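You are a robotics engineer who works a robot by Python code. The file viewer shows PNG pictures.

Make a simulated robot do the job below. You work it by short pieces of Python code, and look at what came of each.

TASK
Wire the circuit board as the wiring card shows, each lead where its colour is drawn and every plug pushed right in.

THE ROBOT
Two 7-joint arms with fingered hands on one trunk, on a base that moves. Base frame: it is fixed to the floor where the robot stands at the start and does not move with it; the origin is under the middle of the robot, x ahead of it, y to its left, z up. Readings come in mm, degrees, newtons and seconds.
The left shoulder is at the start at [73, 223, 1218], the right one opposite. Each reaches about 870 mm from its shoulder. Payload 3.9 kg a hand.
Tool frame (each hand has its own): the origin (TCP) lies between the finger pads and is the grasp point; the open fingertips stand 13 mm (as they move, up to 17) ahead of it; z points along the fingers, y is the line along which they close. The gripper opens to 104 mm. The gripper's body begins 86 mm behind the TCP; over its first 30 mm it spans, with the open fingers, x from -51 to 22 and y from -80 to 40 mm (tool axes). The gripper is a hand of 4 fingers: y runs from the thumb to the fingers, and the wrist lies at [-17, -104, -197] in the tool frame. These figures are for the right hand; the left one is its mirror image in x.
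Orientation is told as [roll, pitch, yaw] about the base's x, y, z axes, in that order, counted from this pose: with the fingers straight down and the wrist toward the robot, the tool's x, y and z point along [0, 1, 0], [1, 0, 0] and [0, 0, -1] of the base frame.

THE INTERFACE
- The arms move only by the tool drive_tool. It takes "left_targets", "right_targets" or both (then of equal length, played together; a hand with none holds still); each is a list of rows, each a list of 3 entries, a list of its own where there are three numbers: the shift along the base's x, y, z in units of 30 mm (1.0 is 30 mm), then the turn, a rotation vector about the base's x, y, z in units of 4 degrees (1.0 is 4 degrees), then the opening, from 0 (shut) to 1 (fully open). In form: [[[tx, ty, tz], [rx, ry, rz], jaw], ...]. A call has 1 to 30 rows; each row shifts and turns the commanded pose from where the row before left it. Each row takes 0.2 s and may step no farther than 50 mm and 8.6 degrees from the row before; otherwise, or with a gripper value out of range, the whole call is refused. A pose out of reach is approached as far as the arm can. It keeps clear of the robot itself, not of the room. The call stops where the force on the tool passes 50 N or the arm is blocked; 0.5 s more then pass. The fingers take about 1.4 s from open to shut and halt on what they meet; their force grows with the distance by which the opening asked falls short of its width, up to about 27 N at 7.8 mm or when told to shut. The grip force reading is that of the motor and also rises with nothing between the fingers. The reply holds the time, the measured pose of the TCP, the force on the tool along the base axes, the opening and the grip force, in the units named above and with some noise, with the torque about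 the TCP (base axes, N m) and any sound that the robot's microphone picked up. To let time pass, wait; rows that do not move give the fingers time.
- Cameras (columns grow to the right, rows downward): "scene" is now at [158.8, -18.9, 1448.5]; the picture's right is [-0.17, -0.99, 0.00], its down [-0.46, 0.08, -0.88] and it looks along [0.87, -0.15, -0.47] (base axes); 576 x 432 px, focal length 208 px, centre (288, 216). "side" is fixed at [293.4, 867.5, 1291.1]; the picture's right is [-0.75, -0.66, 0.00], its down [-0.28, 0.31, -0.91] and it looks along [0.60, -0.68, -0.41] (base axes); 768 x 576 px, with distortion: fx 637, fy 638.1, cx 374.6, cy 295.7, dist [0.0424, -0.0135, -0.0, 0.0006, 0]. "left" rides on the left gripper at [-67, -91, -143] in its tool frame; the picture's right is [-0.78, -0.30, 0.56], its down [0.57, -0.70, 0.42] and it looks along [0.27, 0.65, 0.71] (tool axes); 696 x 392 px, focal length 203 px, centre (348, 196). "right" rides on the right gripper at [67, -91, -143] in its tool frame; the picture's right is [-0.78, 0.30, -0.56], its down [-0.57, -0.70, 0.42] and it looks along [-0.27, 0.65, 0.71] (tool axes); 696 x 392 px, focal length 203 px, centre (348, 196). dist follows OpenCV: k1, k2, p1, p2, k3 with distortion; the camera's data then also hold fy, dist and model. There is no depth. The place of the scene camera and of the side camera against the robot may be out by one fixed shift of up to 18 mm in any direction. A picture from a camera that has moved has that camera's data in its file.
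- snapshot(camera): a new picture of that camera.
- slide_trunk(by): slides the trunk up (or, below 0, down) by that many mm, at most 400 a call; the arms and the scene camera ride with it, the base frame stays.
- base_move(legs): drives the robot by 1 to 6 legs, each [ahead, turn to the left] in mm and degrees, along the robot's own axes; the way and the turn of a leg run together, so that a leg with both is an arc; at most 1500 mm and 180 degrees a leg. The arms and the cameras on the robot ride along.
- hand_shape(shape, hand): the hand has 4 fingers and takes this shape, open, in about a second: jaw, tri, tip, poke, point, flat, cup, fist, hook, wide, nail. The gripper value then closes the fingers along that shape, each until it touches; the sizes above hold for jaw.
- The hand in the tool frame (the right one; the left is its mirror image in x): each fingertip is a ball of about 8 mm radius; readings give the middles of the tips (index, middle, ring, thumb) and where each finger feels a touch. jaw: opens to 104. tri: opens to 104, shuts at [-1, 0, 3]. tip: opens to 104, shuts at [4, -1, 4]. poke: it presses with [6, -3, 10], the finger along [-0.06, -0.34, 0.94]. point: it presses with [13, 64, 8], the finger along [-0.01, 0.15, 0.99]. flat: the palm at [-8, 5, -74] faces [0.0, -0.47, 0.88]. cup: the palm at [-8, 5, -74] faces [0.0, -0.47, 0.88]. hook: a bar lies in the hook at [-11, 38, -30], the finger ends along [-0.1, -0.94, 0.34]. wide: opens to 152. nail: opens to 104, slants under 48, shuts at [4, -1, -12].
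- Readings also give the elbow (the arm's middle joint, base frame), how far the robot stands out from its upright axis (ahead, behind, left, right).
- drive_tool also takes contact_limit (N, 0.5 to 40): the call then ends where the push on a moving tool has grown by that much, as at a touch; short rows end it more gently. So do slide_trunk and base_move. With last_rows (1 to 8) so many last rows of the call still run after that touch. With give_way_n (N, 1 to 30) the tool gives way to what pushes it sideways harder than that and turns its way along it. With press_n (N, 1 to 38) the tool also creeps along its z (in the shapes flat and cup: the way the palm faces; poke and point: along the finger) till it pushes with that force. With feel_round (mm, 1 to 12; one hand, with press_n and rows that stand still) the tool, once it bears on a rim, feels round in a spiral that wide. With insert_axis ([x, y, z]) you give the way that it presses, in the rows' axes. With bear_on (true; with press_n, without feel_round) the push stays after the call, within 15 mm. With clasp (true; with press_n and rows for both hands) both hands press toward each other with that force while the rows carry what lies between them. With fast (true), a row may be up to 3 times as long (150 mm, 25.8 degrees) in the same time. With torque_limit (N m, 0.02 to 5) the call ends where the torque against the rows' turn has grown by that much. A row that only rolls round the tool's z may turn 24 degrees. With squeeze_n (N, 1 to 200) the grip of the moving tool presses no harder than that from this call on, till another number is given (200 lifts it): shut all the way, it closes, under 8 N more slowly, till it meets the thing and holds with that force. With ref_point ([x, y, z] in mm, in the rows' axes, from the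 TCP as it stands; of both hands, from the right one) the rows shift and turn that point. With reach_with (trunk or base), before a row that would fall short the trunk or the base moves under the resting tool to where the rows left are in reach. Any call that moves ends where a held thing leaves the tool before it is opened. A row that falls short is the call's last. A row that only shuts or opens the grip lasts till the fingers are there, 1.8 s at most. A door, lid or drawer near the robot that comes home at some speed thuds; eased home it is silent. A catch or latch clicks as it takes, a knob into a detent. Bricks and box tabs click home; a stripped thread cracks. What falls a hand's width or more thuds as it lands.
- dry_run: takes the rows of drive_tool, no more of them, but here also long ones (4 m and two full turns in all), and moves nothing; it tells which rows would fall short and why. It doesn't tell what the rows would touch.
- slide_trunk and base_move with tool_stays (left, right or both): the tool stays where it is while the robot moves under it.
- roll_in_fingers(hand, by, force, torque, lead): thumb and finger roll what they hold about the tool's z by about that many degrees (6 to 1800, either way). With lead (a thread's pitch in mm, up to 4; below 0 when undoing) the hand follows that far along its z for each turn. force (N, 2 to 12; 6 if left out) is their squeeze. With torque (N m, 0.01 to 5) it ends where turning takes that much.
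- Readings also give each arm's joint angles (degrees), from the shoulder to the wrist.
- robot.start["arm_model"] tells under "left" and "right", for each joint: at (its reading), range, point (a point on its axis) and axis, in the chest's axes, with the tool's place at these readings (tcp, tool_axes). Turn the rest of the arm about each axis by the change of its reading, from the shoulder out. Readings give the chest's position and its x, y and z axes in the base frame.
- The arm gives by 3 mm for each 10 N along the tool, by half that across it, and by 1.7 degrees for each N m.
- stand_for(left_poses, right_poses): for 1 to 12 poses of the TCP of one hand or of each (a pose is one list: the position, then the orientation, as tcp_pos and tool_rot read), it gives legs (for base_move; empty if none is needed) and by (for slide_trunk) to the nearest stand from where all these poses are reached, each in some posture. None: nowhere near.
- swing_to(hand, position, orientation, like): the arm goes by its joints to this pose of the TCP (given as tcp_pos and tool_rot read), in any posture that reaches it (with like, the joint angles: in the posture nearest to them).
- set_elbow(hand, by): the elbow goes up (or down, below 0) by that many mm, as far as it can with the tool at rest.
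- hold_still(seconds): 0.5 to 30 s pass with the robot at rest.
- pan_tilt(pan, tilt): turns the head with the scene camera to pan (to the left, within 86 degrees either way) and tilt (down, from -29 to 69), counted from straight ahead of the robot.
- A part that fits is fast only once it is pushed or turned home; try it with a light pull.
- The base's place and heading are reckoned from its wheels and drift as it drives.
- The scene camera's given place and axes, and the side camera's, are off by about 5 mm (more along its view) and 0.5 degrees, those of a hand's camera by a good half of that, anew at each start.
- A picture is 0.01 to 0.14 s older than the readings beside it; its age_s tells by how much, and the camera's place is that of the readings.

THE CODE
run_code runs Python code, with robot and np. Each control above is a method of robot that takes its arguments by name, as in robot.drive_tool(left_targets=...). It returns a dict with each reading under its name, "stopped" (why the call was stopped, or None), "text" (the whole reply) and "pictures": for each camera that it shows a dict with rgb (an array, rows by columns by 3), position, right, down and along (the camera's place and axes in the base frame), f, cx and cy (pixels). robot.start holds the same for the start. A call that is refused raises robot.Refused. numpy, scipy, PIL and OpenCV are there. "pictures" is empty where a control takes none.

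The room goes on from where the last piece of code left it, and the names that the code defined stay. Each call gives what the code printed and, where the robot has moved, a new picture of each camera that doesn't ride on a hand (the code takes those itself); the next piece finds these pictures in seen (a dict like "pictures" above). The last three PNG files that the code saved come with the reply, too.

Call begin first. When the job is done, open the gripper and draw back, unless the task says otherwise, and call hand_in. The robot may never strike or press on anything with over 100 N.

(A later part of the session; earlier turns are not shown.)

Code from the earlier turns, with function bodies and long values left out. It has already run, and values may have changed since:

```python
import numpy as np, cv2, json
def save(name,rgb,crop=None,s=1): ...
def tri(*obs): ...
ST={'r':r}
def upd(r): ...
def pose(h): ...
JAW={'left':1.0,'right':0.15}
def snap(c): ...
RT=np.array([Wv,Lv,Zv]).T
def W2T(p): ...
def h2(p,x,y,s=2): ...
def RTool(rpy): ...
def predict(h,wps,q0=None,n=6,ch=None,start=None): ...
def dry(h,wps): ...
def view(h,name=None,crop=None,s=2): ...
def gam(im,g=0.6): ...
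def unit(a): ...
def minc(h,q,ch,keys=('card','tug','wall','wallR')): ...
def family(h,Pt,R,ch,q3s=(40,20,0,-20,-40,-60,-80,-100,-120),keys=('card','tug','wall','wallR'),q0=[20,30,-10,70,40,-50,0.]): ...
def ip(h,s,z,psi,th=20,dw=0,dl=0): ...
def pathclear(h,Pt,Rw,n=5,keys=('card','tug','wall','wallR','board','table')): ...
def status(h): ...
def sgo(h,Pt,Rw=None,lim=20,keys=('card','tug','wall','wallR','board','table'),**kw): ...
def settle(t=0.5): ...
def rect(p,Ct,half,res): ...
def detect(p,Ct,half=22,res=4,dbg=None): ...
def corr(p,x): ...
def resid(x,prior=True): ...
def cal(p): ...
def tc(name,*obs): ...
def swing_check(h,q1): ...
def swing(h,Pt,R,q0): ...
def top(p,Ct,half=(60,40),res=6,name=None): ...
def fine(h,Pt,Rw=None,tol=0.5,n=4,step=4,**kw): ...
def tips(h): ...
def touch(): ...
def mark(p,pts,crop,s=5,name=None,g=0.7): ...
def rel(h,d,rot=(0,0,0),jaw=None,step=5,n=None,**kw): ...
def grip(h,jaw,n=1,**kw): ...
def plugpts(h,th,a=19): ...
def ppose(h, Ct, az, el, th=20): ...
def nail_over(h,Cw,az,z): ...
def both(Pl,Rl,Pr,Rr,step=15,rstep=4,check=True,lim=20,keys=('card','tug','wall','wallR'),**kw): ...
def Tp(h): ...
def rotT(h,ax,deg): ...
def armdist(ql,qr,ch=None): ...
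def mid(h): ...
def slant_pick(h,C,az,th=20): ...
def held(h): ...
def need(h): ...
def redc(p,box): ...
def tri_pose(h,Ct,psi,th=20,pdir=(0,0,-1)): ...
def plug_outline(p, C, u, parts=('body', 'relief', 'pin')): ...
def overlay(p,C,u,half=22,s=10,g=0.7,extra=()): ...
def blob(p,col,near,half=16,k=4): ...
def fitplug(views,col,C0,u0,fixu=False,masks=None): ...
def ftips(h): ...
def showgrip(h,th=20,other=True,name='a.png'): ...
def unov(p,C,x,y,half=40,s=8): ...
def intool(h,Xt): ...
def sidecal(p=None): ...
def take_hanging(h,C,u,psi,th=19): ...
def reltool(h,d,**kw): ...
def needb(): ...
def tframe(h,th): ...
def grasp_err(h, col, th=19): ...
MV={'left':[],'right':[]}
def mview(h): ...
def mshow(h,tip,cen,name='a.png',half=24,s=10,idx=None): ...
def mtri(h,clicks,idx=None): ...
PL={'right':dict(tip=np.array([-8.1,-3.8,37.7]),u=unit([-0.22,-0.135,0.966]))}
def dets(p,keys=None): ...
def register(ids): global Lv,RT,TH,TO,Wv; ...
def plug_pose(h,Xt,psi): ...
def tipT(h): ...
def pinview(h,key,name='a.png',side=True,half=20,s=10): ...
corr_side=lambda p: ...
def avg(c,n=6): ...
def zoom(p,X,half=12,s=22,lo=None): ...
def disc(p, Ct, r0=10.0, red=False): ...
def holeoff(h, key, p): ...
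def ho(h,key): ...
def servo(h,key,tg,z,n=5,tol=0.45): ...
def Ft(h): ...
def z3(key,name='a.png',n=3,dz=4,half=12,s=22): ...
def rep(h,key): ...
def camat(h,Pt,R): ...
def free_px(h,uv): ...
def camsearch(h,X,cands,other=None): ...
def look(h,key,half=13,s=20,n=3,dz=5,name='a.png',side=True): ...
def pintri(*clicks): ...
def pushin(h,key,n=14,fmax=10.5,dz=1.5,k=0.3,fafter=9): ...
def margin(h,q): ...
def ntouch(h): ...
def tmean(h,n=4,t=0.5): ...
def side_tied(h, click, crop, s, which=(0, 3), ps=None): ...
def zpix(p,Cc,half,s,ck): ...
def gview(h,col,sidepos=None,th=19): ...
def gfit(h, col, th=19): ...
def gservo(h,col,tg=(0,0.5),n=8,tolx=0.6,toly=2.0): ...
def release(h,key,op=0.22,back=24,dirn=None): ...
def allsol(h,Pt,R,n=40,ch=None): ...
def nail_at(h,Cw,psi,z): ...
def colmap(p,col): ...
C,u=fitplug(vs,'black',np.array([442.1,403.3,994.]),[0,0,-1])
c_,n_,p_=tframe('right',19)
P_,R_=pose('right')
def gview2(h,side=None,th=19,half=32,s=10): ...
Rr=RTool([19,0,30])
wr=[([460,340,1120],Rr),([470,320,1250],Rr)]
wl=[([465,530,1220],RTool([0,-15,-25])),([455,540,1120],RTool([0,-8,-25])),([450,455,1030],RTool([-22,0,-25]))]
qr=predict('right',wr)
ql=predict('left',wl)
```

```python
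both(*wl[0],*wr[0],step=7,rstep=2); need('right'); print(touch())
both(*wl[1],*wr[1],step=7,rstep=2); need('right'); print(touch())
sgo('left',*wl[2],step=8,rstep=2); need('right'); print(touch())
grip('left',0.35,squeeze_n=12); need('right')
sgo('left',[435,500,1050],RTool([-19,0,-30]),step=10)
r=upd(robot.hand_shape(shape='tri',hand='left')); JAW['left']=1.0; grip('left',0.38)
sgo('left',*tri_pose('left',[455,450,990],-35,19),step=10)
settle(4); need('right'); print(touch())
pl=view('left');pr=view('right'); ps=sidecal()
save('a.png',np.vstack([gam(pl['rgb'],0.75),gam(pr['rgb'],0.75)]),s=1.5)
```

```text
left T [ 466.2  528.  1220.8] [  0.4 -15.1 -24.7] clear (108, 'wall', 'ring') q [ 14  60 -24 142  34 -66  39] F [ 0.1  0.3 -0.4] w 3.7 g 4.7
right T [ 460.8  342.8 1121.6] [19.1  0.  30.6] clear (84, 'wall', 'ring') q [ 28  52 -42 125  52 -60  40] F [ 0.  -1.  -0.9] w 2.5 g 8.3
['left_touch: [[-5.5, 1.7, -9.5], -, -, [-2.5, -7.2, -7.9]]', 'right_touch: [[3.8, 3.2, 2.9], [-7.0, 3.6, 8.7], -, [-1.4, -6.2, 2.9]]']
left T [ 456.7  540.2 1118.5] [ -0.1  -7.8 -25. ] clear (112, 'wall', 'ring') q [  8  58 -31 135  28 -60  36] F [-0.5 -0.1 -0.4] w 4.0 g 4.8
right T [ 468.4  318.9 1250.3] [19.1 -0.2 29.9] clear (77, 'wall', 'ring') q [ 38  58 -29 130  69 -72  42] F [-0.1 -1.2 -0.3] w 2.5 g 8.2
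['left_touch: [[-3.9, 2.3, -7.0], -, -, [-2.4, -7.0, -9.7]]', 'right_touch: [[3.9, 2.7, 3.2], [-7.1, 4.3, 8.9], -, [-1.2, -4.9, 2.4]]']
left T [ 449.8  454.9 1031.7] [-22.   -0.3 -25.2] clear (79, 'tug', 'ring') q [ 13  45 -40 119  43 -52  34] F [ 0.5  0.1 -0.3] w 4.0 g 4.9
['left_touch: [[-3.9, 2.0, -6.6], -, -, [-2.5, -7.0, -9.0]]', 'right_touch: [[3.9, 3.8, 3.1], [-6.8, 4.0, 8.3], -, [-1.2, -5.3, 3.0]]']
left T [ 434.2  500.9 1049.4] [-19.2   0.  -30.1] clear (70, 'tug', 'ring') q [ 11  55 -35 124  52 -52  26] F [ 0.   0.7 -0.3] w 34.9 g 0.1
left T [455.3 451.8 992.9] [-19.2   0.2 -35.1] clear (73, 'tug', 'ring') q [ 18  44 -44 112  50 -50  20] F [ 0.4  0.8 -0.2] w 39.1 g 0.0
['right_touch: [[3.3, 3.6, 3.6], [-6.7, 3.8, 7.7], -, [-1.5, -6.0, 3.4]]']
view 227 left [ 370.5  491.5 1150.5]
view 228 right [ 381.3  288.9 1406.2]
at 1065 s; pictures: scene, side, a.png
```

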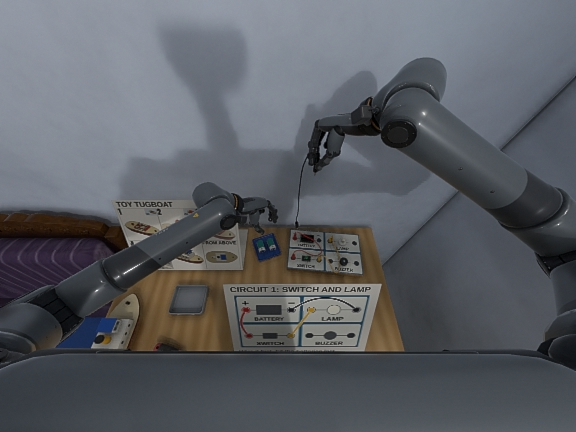

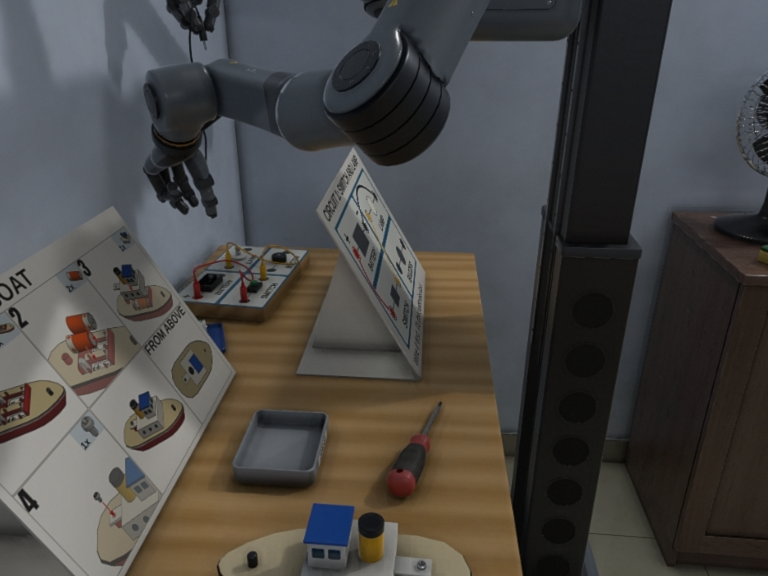

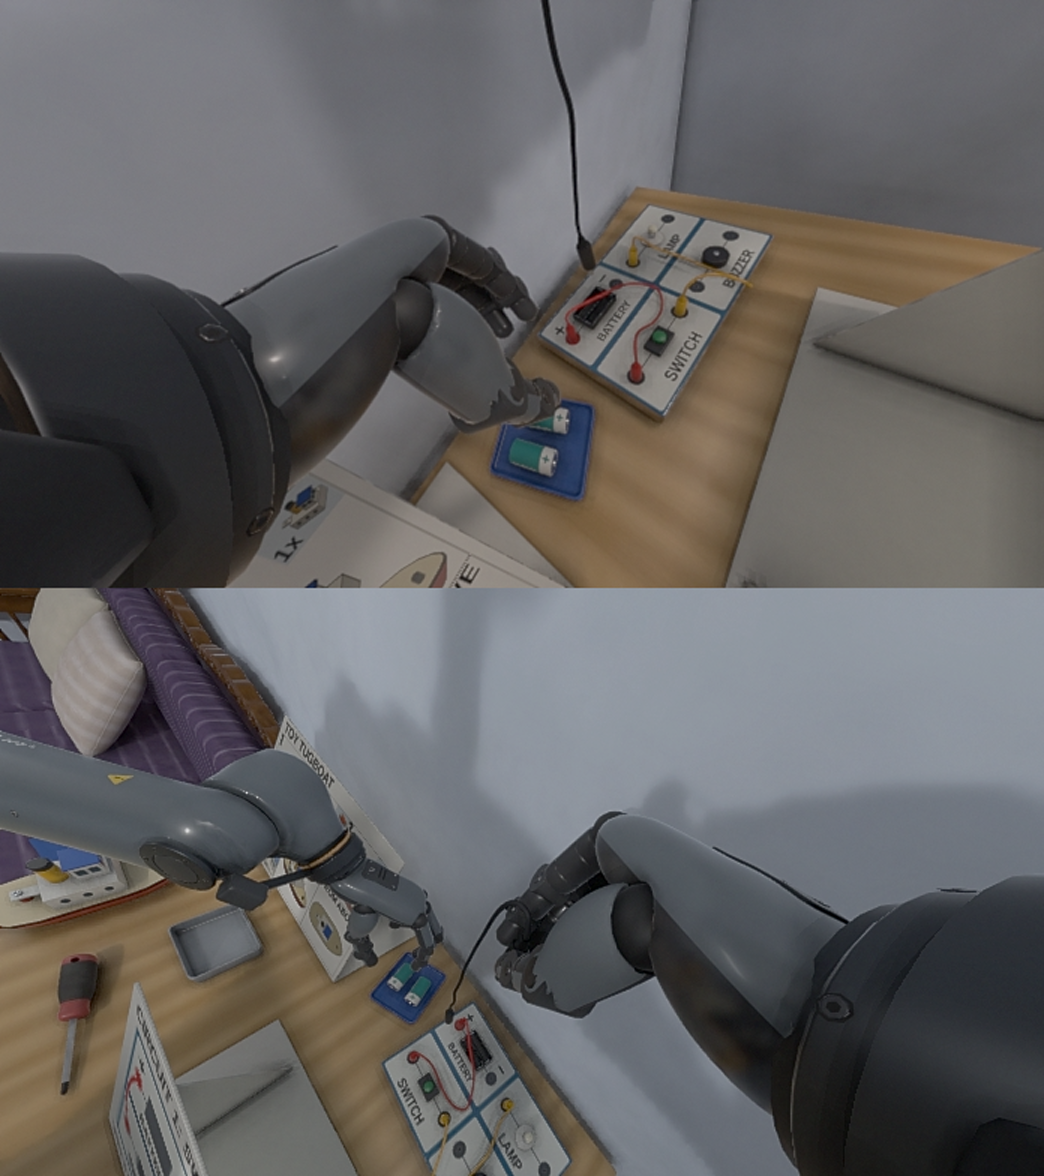

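```python
a=avg('right',4); b=avg('side',4); sc=snap('scene')
save('b.png',np.hstack([cv2.resize(gam(a['rgb'][180:270,300:390],0.45),None,fx=6,fy=6,interpolation=cv2.INTER_CUBIC),cv2.resize(gam(b['rgb'][0:90,150:240],0.5),None,fx=6,fy=6,interpolation=cv2.INTER_CUBIC),cv2.resize(gam(sc['rgb'][120:210,275:365],0.6),None,fx=6,fy=6,interpolation=cv2.INTER_CUBIC)]))
X,e=tri(h2(cal(pl),587,255,1.5),h2(cal(pr),450,428,1.5)); C=W2T(X); print(C,e)
vs=[]
for d,psi in (([-5,90,6],-55),([40,75,6],-8),([25,50,4],-30)):
    sgo('left',*tri_pose('left',C+d,psi,19),step=12); settle(); vs.append(cal(view('left')))
C,u=fitplug(vs,'black',C,[0,0,-1]); print(C,u)
save('a.png',np.hstack([overlay(p,C,u,22,8,g=0.55) for p in vs+[sidecal(),cal(view('right'))]])); need('right')
```

```text
[473.7 351.5 965.2] [1.3, 1.3]
left T [467.9 444.5 975.6] [-18.7  -0.1 -55.3] clear (44, 'wall', 'housing') q [ 29  42 -48  98  74 -53 -10] F [-0.3 -0.   0.6] w 39.1 g 0.0
view 230 left [ 401.7  508.7 1130.6]
left T [513.3 429.3 974.7] [-19.4   0.3  -8.1] clear (45, 'wall', 'palm') q [ 16  28 -43 101  19 -52  50] F [-0.3  0.2 -0.7] w 39.1 g 0.1
view 231 left [ 421.8  426.2 1131.3]
left T [498.4 404.1 973.6] [-18.6   0.1 -29.8] clear (46, 'wall', 'ring') q [ 24  34 -48  99  41 -48  28] F [ 0.1 -0.5  0.1] w 39.1 g 0.0
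view 232 left [ 411.7  434.6 1130.2]
[474.06 351.29 963.96] [ 0.013 -0.115 -0.993]
view 233 right [ 381.4  288.9 1406.2]
at 1071 s; pictures: scene, side, b.png, a.png
```

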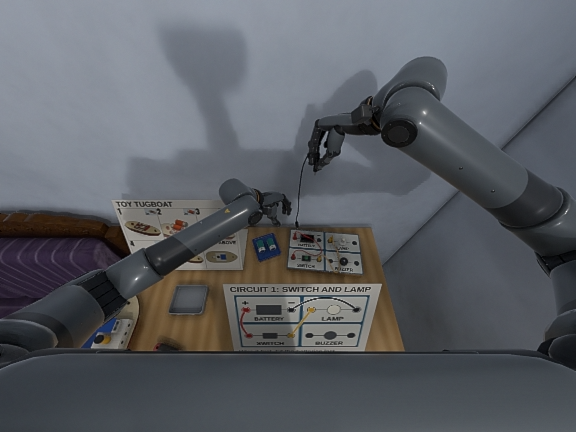

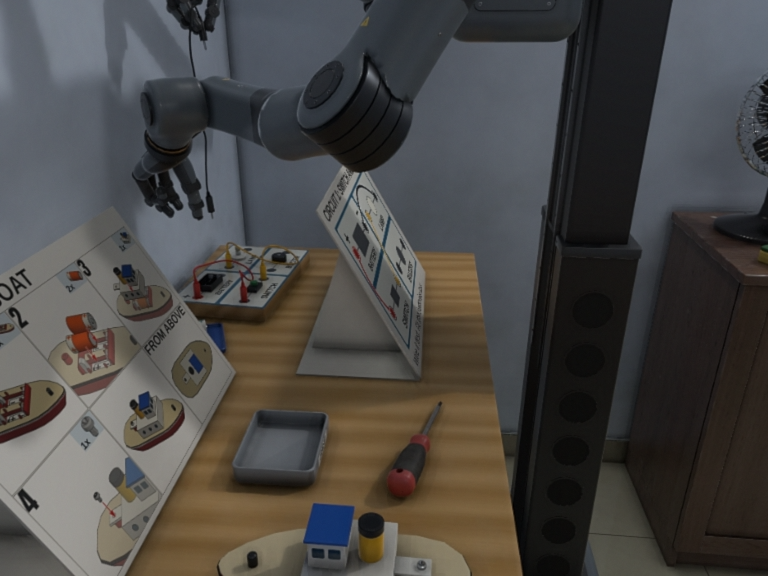

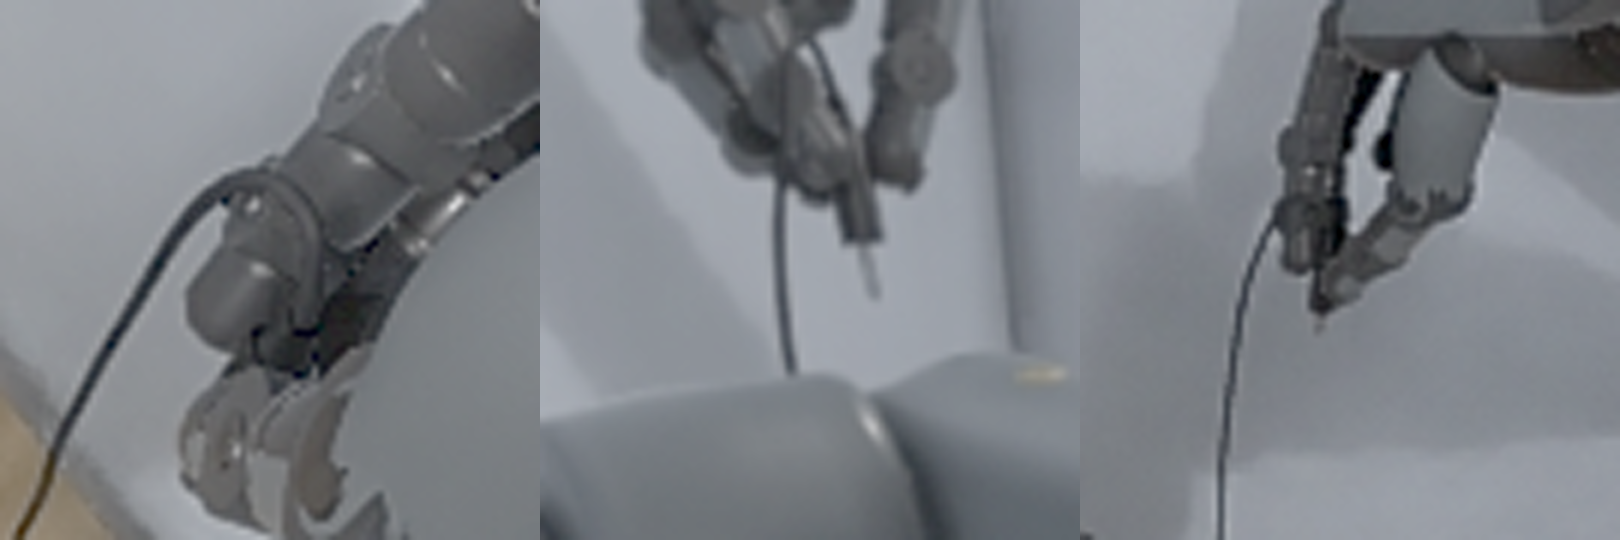

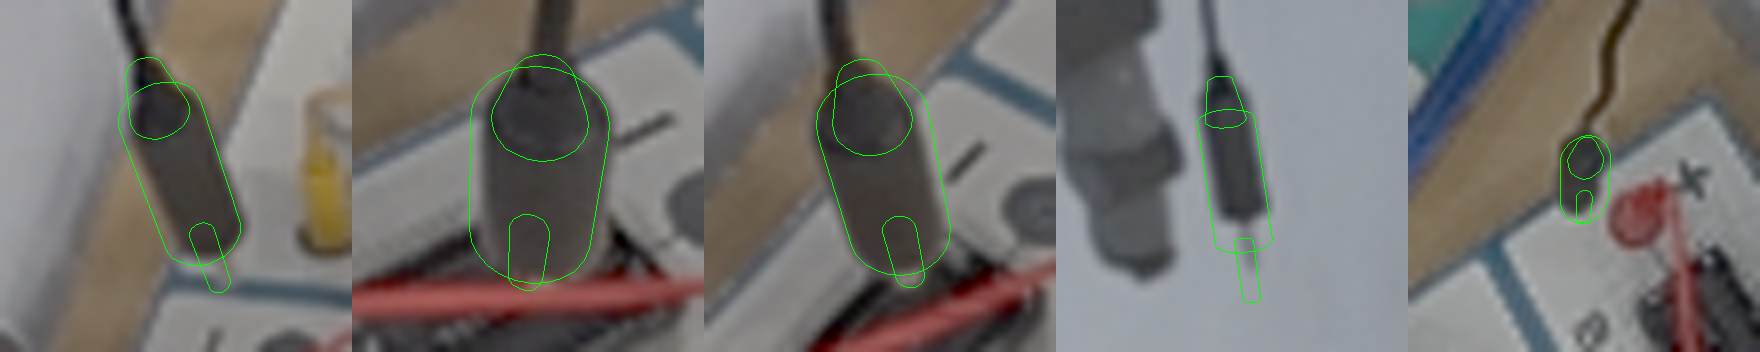

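```python
im=take_hanging('left',C+[0,0,1.0],u,-30); grip('left',0.27); settle(1.5)
p,q,Ci=gview2('left')
```

```text
left T [497.1 392.  969.6] [-24.3  -4.1 -29.5] clear (49, 'wall', 'ring') q [ 22  33 -47  98  46 -42  24] F [0.7 0.1 0.1] w 39.1 g 0.1
left T [473.1 355.3 973. ] [-24.5  -4.1 -29.3] clear (71, 'wall', 'ring') q [ 20  29 -49 100  37 -43  30] F [ 0.4  0.1 -0.2] w 39.1 g 0.0
view 234 left [ 384.5  403.6 1123. ]
at 1079 s; pictures: scene, side, a.png
```

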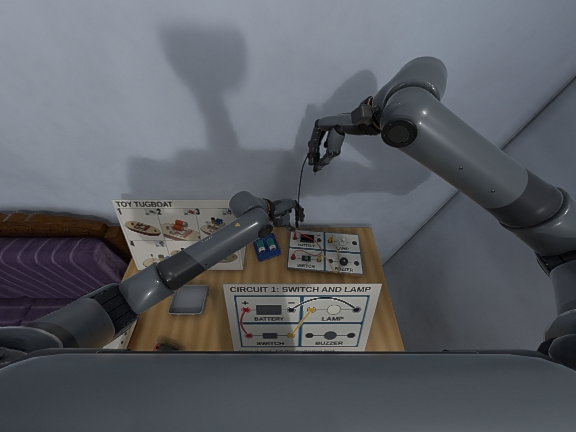

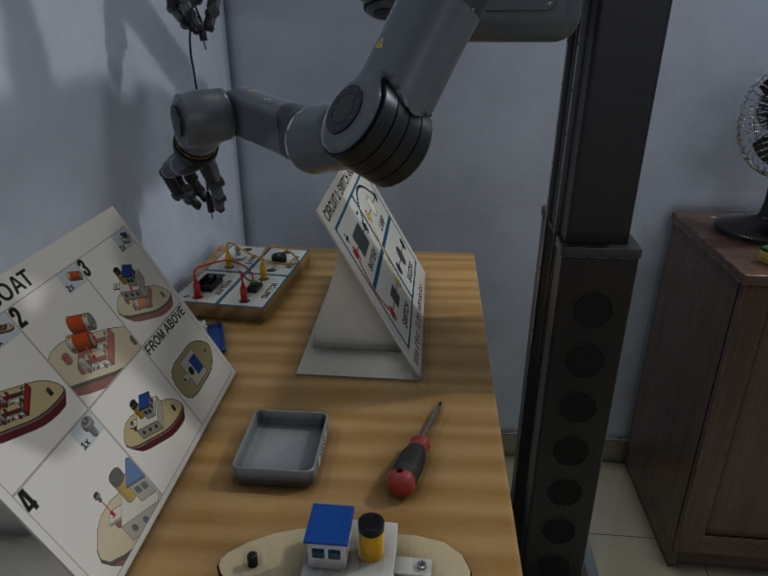

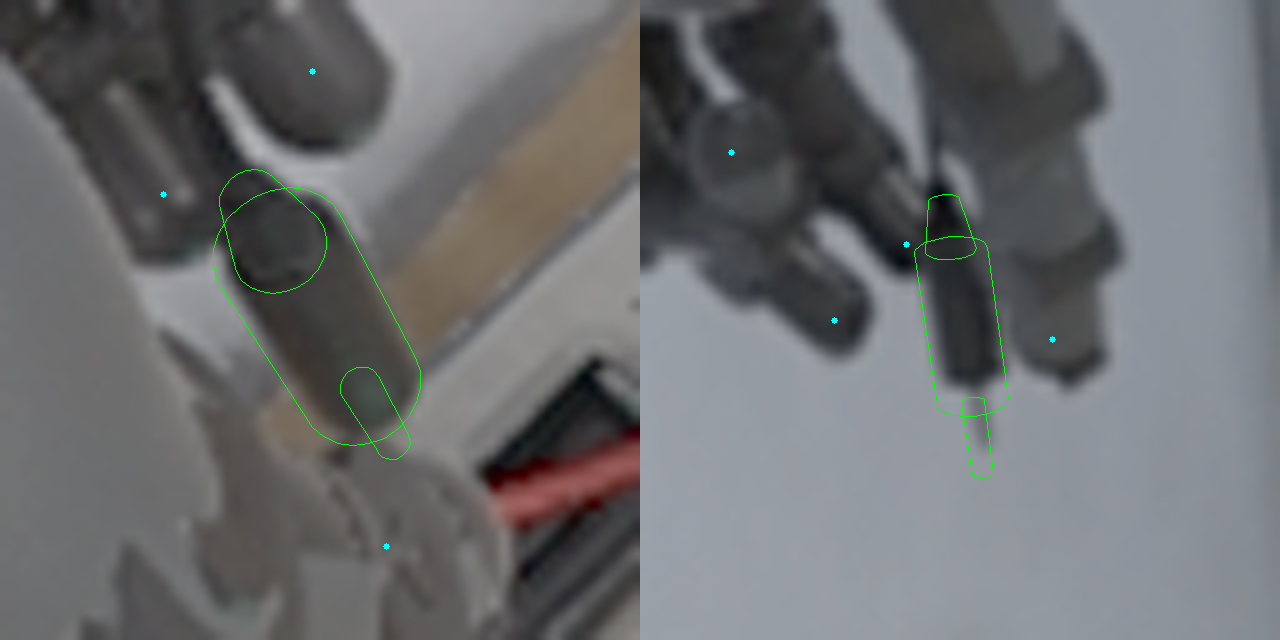

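```python
rel('left',-u*3.5,step=1.2); settle(1)
p,q,Ci=gview2('left')
```

```text
at 1080 s; pictures: scene, side, a.png
```

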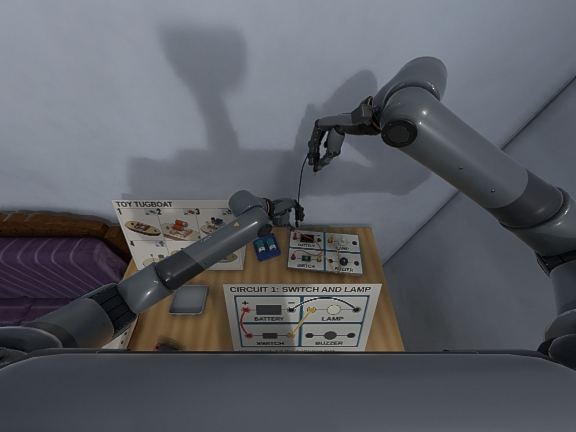

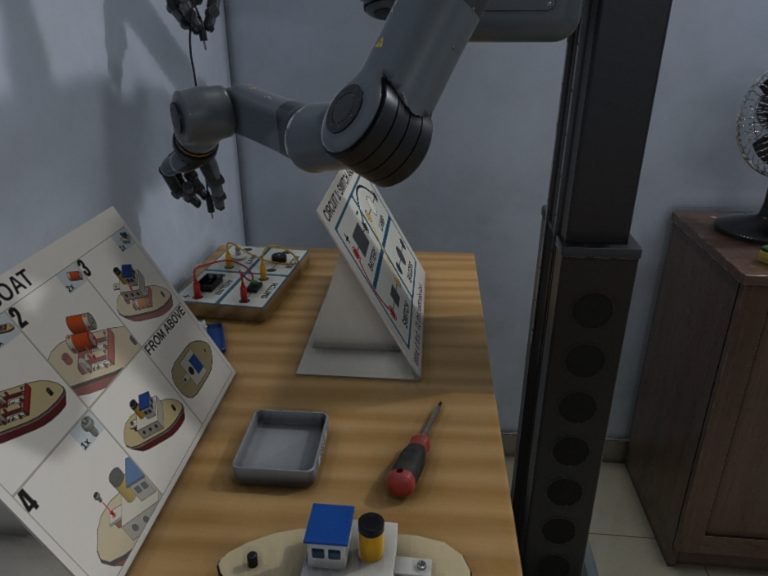

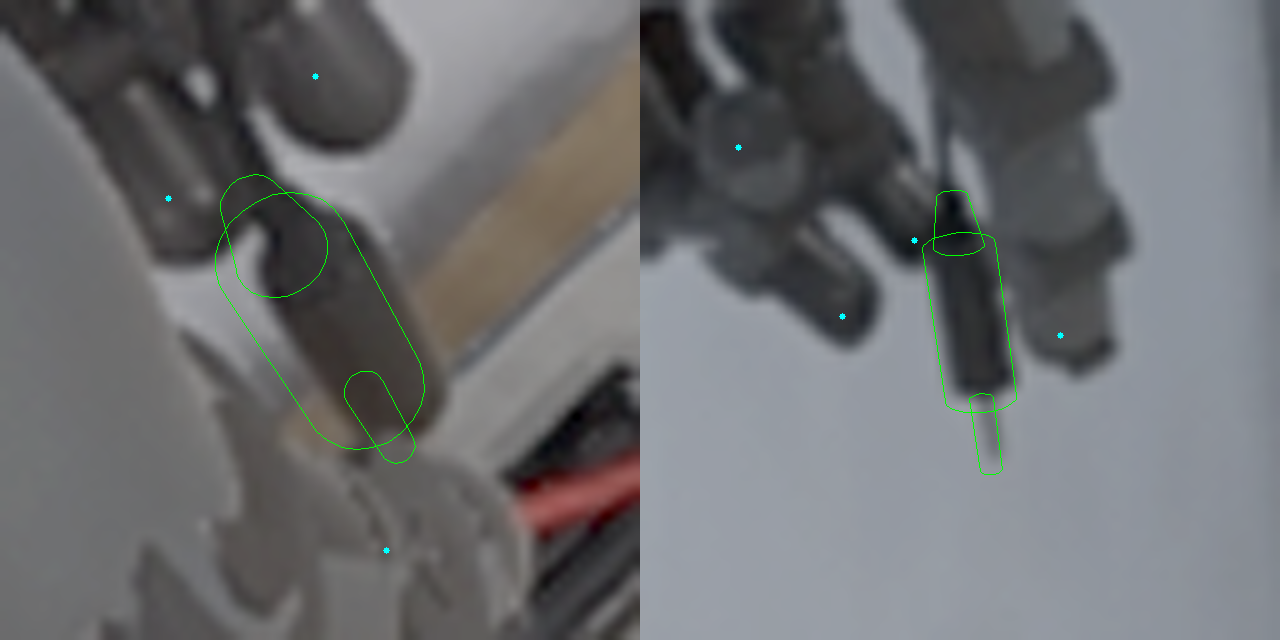

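```python
for sq in (6,9,12):
    grip('left',0,squeeze_n=sq); settle(); print(sq,touch(),ftips('left'),ST['r']['left_finger_force'])
    if not held('left'): break
p,q,Ci=gview2('left')
```

```text
6 ['left_touch: [[-3.5, 6.0, 3.0], [5.8, 3.6, 7.6], -, [1.4, -4.6, 2.5]]', 'right_touch: [[4.0, 3.0, 2.8], [-6.4, 4.0, 8.5], -, [-0.2, -5.1, 3.5]]'] [[-7.8, 9.6, 3.5], [10.8, 7.7, 3.7], [29.9, -6.4, -59.8], [-0.5, -10.9, 3.3]] 5.1
9 ['left_touch: [[-4.1, 6.2, 3.3], [5.8, 3.2, 5.8], -, [1.1, -4.4, 3.0]]', 'right_touch: [[3.8, 2.8, 3.2], [-7.0, 3.9, 7.7], -, [-0.8, -5.8, 2.8]]'] [[-8.1, 9.2, 5.1], [11.1, 6.7, 2.1], [30.5, -4.6, -64.3], [1.2, -10.0, 3.0]] 6.5
12 ['left_touch: [[-3.7, 6.6, 3.2], [6.6, 4.8, 6.4], -, [0.6, -3.5, 2.9]]', 'right_touch: [[4.1, 3.2, 2.7], [-7.3, 4.2, 8.1], -, [-1.1, -4.7, 2.5]]'] [[-8.2, 9.7, 3.5], [11.7, 8.5, 3.3], [30.5, -4.6, -64.3], [1.6, -10.0, 3.1]] 8.0
at 1085 s; pictures: scene, side, a.png
```

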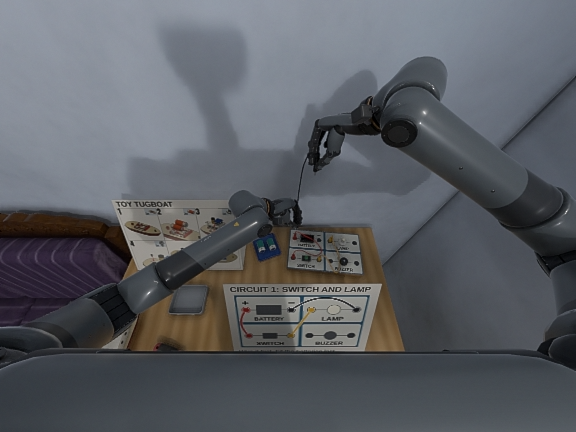

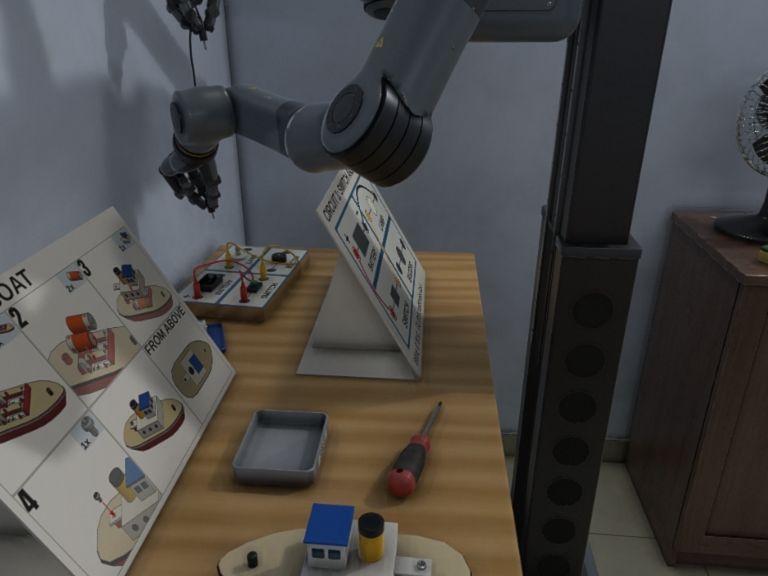

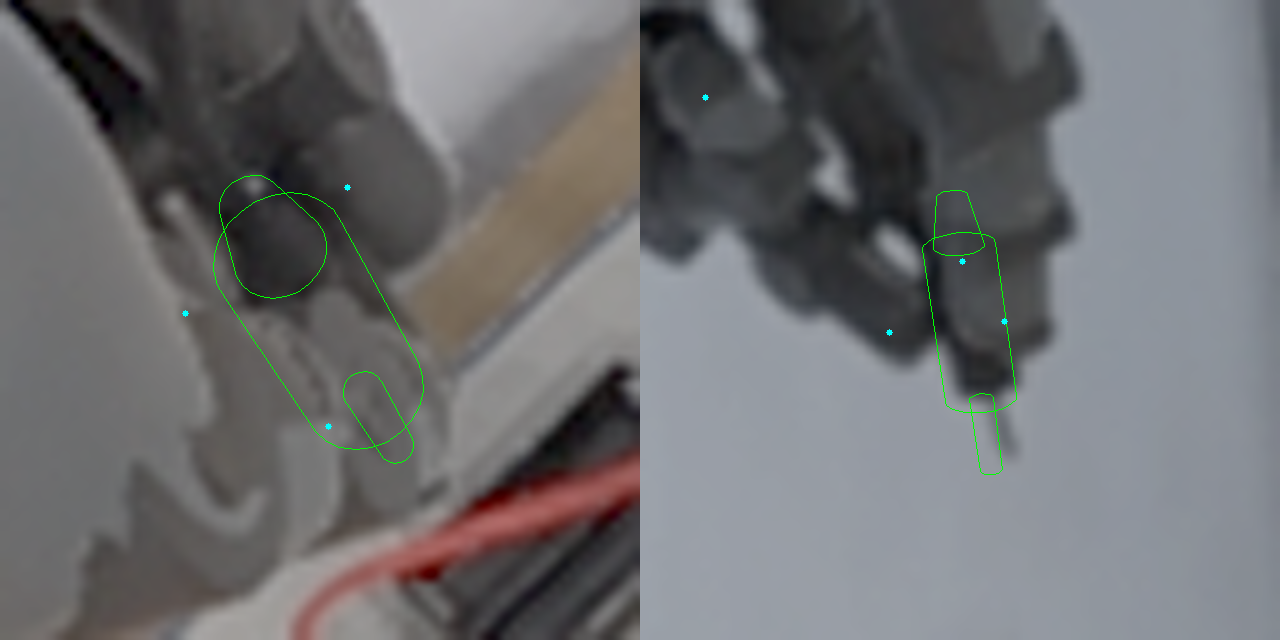

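```python
needb()
both([420,440,1050],RTool([-15,0,-35]),[480,290,1150],RTool([15,0,25]),step=7,rstep=2); needb()
MV['left']=[];MV['right']=[]
both([440,470,1060],RTool([-10,0,-40]),[440,310,1060],RTool([15,0,35]),step=8,rstep=3); needb(); pr=mview('left'); pl=mview('right')
save('a.png',np.vstack([gam(pl['rgb'],0.6),gam(pr['rgb'],0.6)]),s=1.5)
```

```text
left T [ 418.   439.7 1051.6] [-15.1   0.3 -35.1] clear (120, 'tug', 'ring') q [ 16  48 -44 126  42 -58  30] F [-0.4  0.3 -0.3] w 1.0 g 8.4
right T [ 481.5  288.4 1149.1] [15.2  0.2 25.3] clear (67, 'wall', 'ring') q [ 28  58 -36 127  54 -63  40] F [ 0.5 -0.1  0.1] w 2.5 g 8.3
left T [ 443.9  471.  1058.6] [ -9.9  -0.2 -40. ] clear (94, 'tug', 'ring') q [ 20  52 -42 124  48 -57  22] F [ 0.5 -0.1 -0.7] w 2.0 g 8.7
right T [ 439.8  308.6 1059.2] [15.   0.  34.7] clear (104, 'wall', 'ring') q [ 20  55 -44 125  48 -54  31] F [0.2 0.6 0.6] w 2.5 g 8.0
view 238 right [ 351.2  280.2 1213.8]
view 239 left [ 347.1  496.6 1209.8]
at 1093 s; pictures: scene, side, a.png
```

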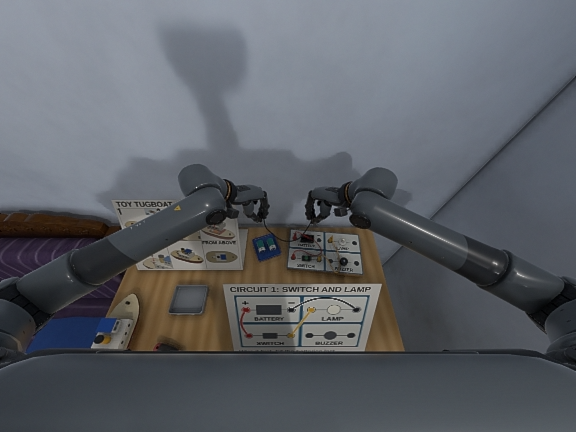

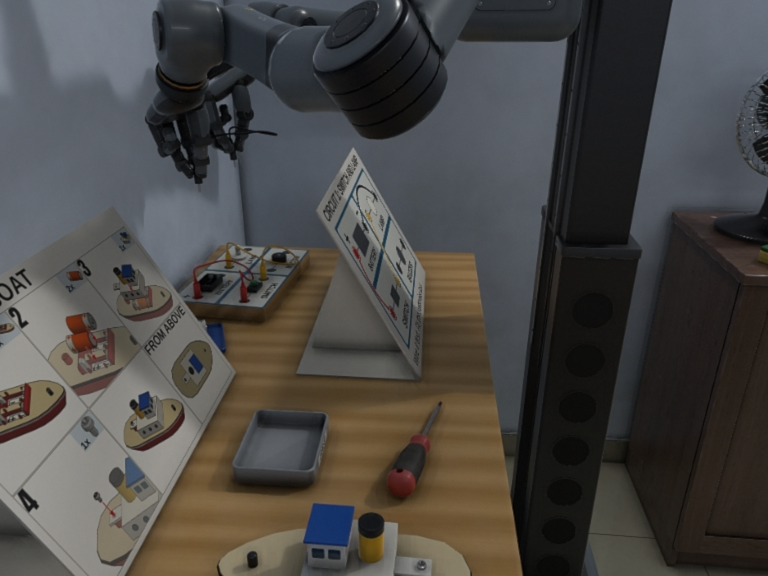

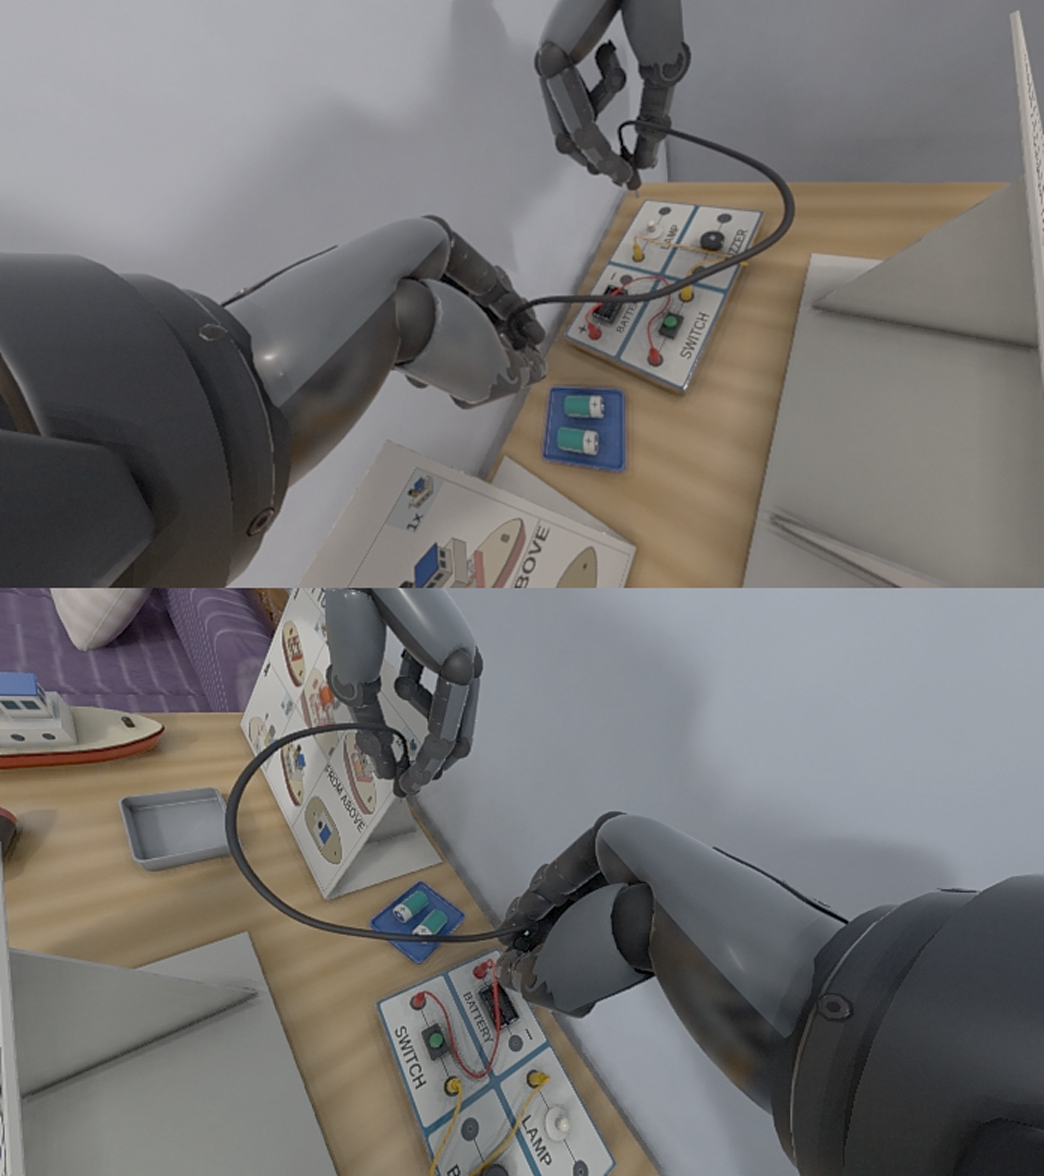

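```python
both([440,470,1050],RTool([-10,0,-70]),[440,310,1050],RTool([15,0,0]),step=10,rstep=3); needb(); mview('left'); mview('right')
both([440,470,1050],RTool([-10,0,-5]),[440,310,1050],RTool([15,0,62]),step=10,rstep=3); needb(); mview('left'); mview('right')
def mshow2(h,tip,cen,name,half=26,s=9,g=0.5):
    _g=globals()['gam']; globals()['gam']=lambda a,x:_g(a,g)
    try: mshow(h,np.array(tip,float),np.array(cen,float),name,half=half,s=s)
    finally: globals()['gam']=_g
mshow2('right',[-9,-4,35.5],[-2,-1.5,9.5],'a.png')
mshow2('left',[5,-3.5,33],[1.3,0.3,7],'b.png')
```

```text
left T [ 439.2  468.3 1049.4] [-10.   -0.1 -70.1] clear (58, 'wall', 'housing') q [ 30  52 -44 114  78 -61 -17] F [0.7 0.4 0.3] w 0.8 g 8.1
right T [ 439.   312.9 1051.5] [14.8 -0.1  0.2] clear (120, 'wall', 'index') q [ 10  41 -46 127   9 -69  68] F [-0.5 -0.6  0.2] w 2.5 g 8.8
view 240 right [ 347.8  339.9 1206.5]
view 241 left [ 367.7  540.  1200.2]
left T [ 439.6  468.3 1048.5] [-10.    0.2  -5. ] clear (90, 'tug', 'ring') q [ 11  41 -45 126  11 -71  60] F [ 0.5  0.5 -0.6] w 0.6 g 8.3
right T [ 438.5  310.3 1048.9] [15.3  0.1 61.6] clear (60, 'wall', 'housing') q [ 32  56 -48 115  80 -55  -7] F [ 0.3 -0.1 -0.5] w 2.5 g 8.7
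view 242 right [ 372.3  243.6 1204. ]
view 243 left [ 346.1  435.7 1201.9]
at 1102 s; pictures: scene, side, a.png, b.png
```

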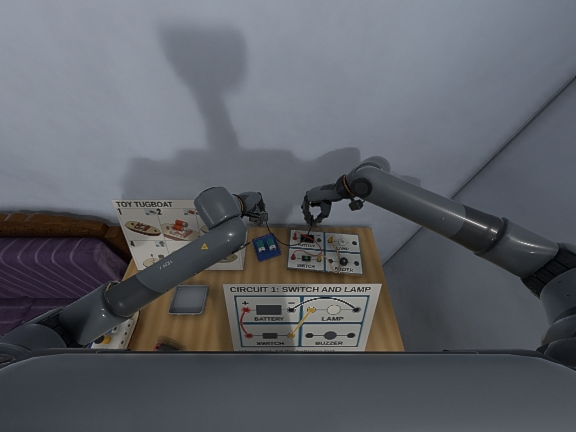

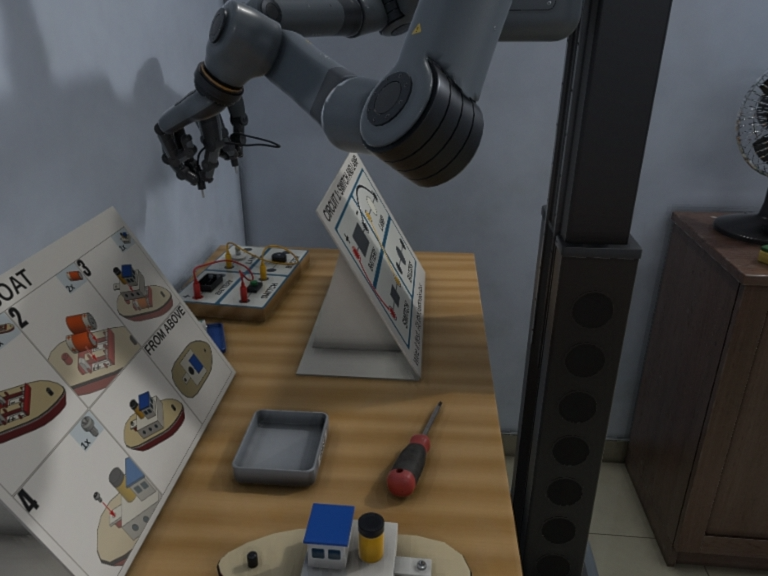

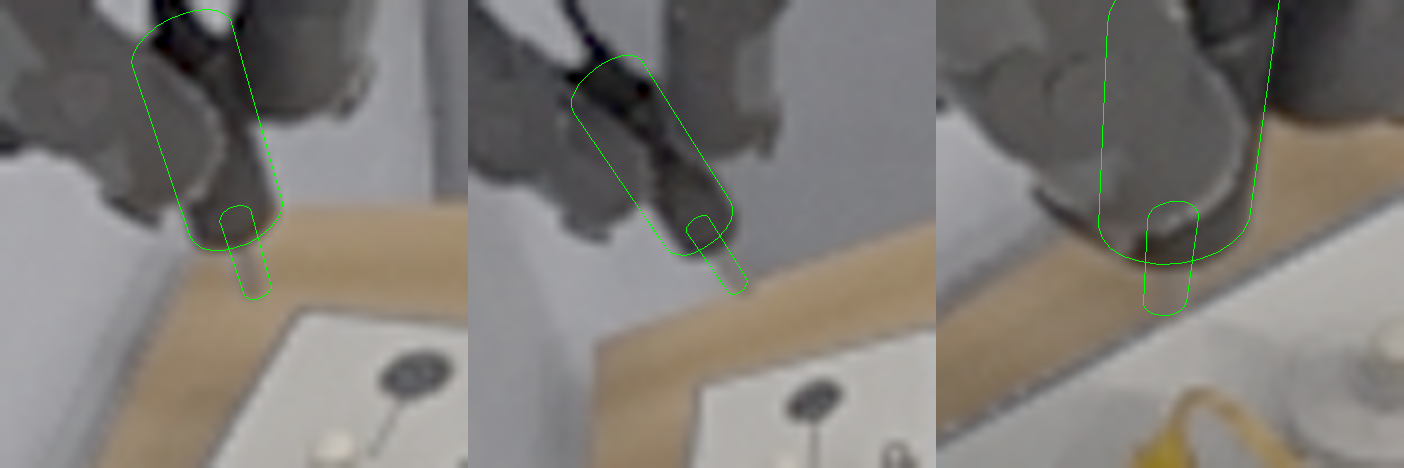

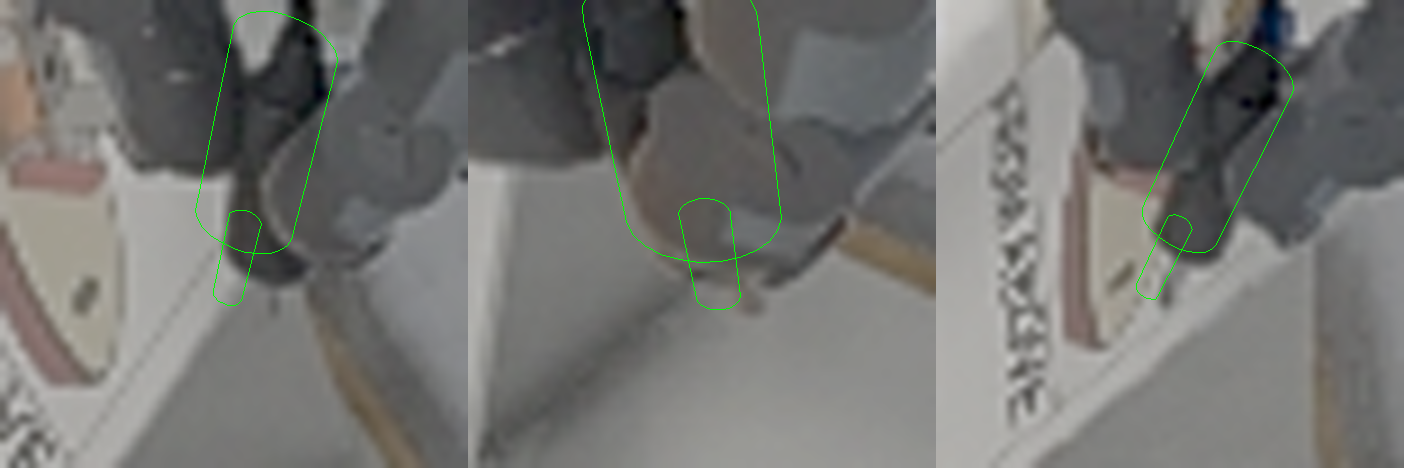

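```python
PL['right']={'tip':np.array([-9,-4,35.5]),'u':unit(np.array([-7,-2.5,26.]))}
tl=mtri('left',[None,(745,298),(1160,300)]); tl1=mtri('left',[(262,322),(745,298),(1160,300)])
bl=mtri('left',[None,(645,25),(1250,80)]); bl1=mtri('left',[(290,75),(645,25),(1250,80)])
print(unit(tl-bl),unit(tl1-bl1))
u_=unit(tl1-bl1); mshow2('left',tl1,tl1-27.5*u_,'b.png')
```

```text
[ 5.6 -1.2 34. ] [0.5, 0.5]
[ 6.2 -0.5 35.2] [2.0, 1.6, 0.4]
[-3.2  1.6 -7.5] [0.4, 0.4]
[-2.7  2.3 -6.5] [2.0, 1.5, 0.6]
[ 0.2069855  -0.06585902  0.97612478] [ 0.20827961 -0.06552617  0.97587188]
at 1102 s; pictures: b.png
```

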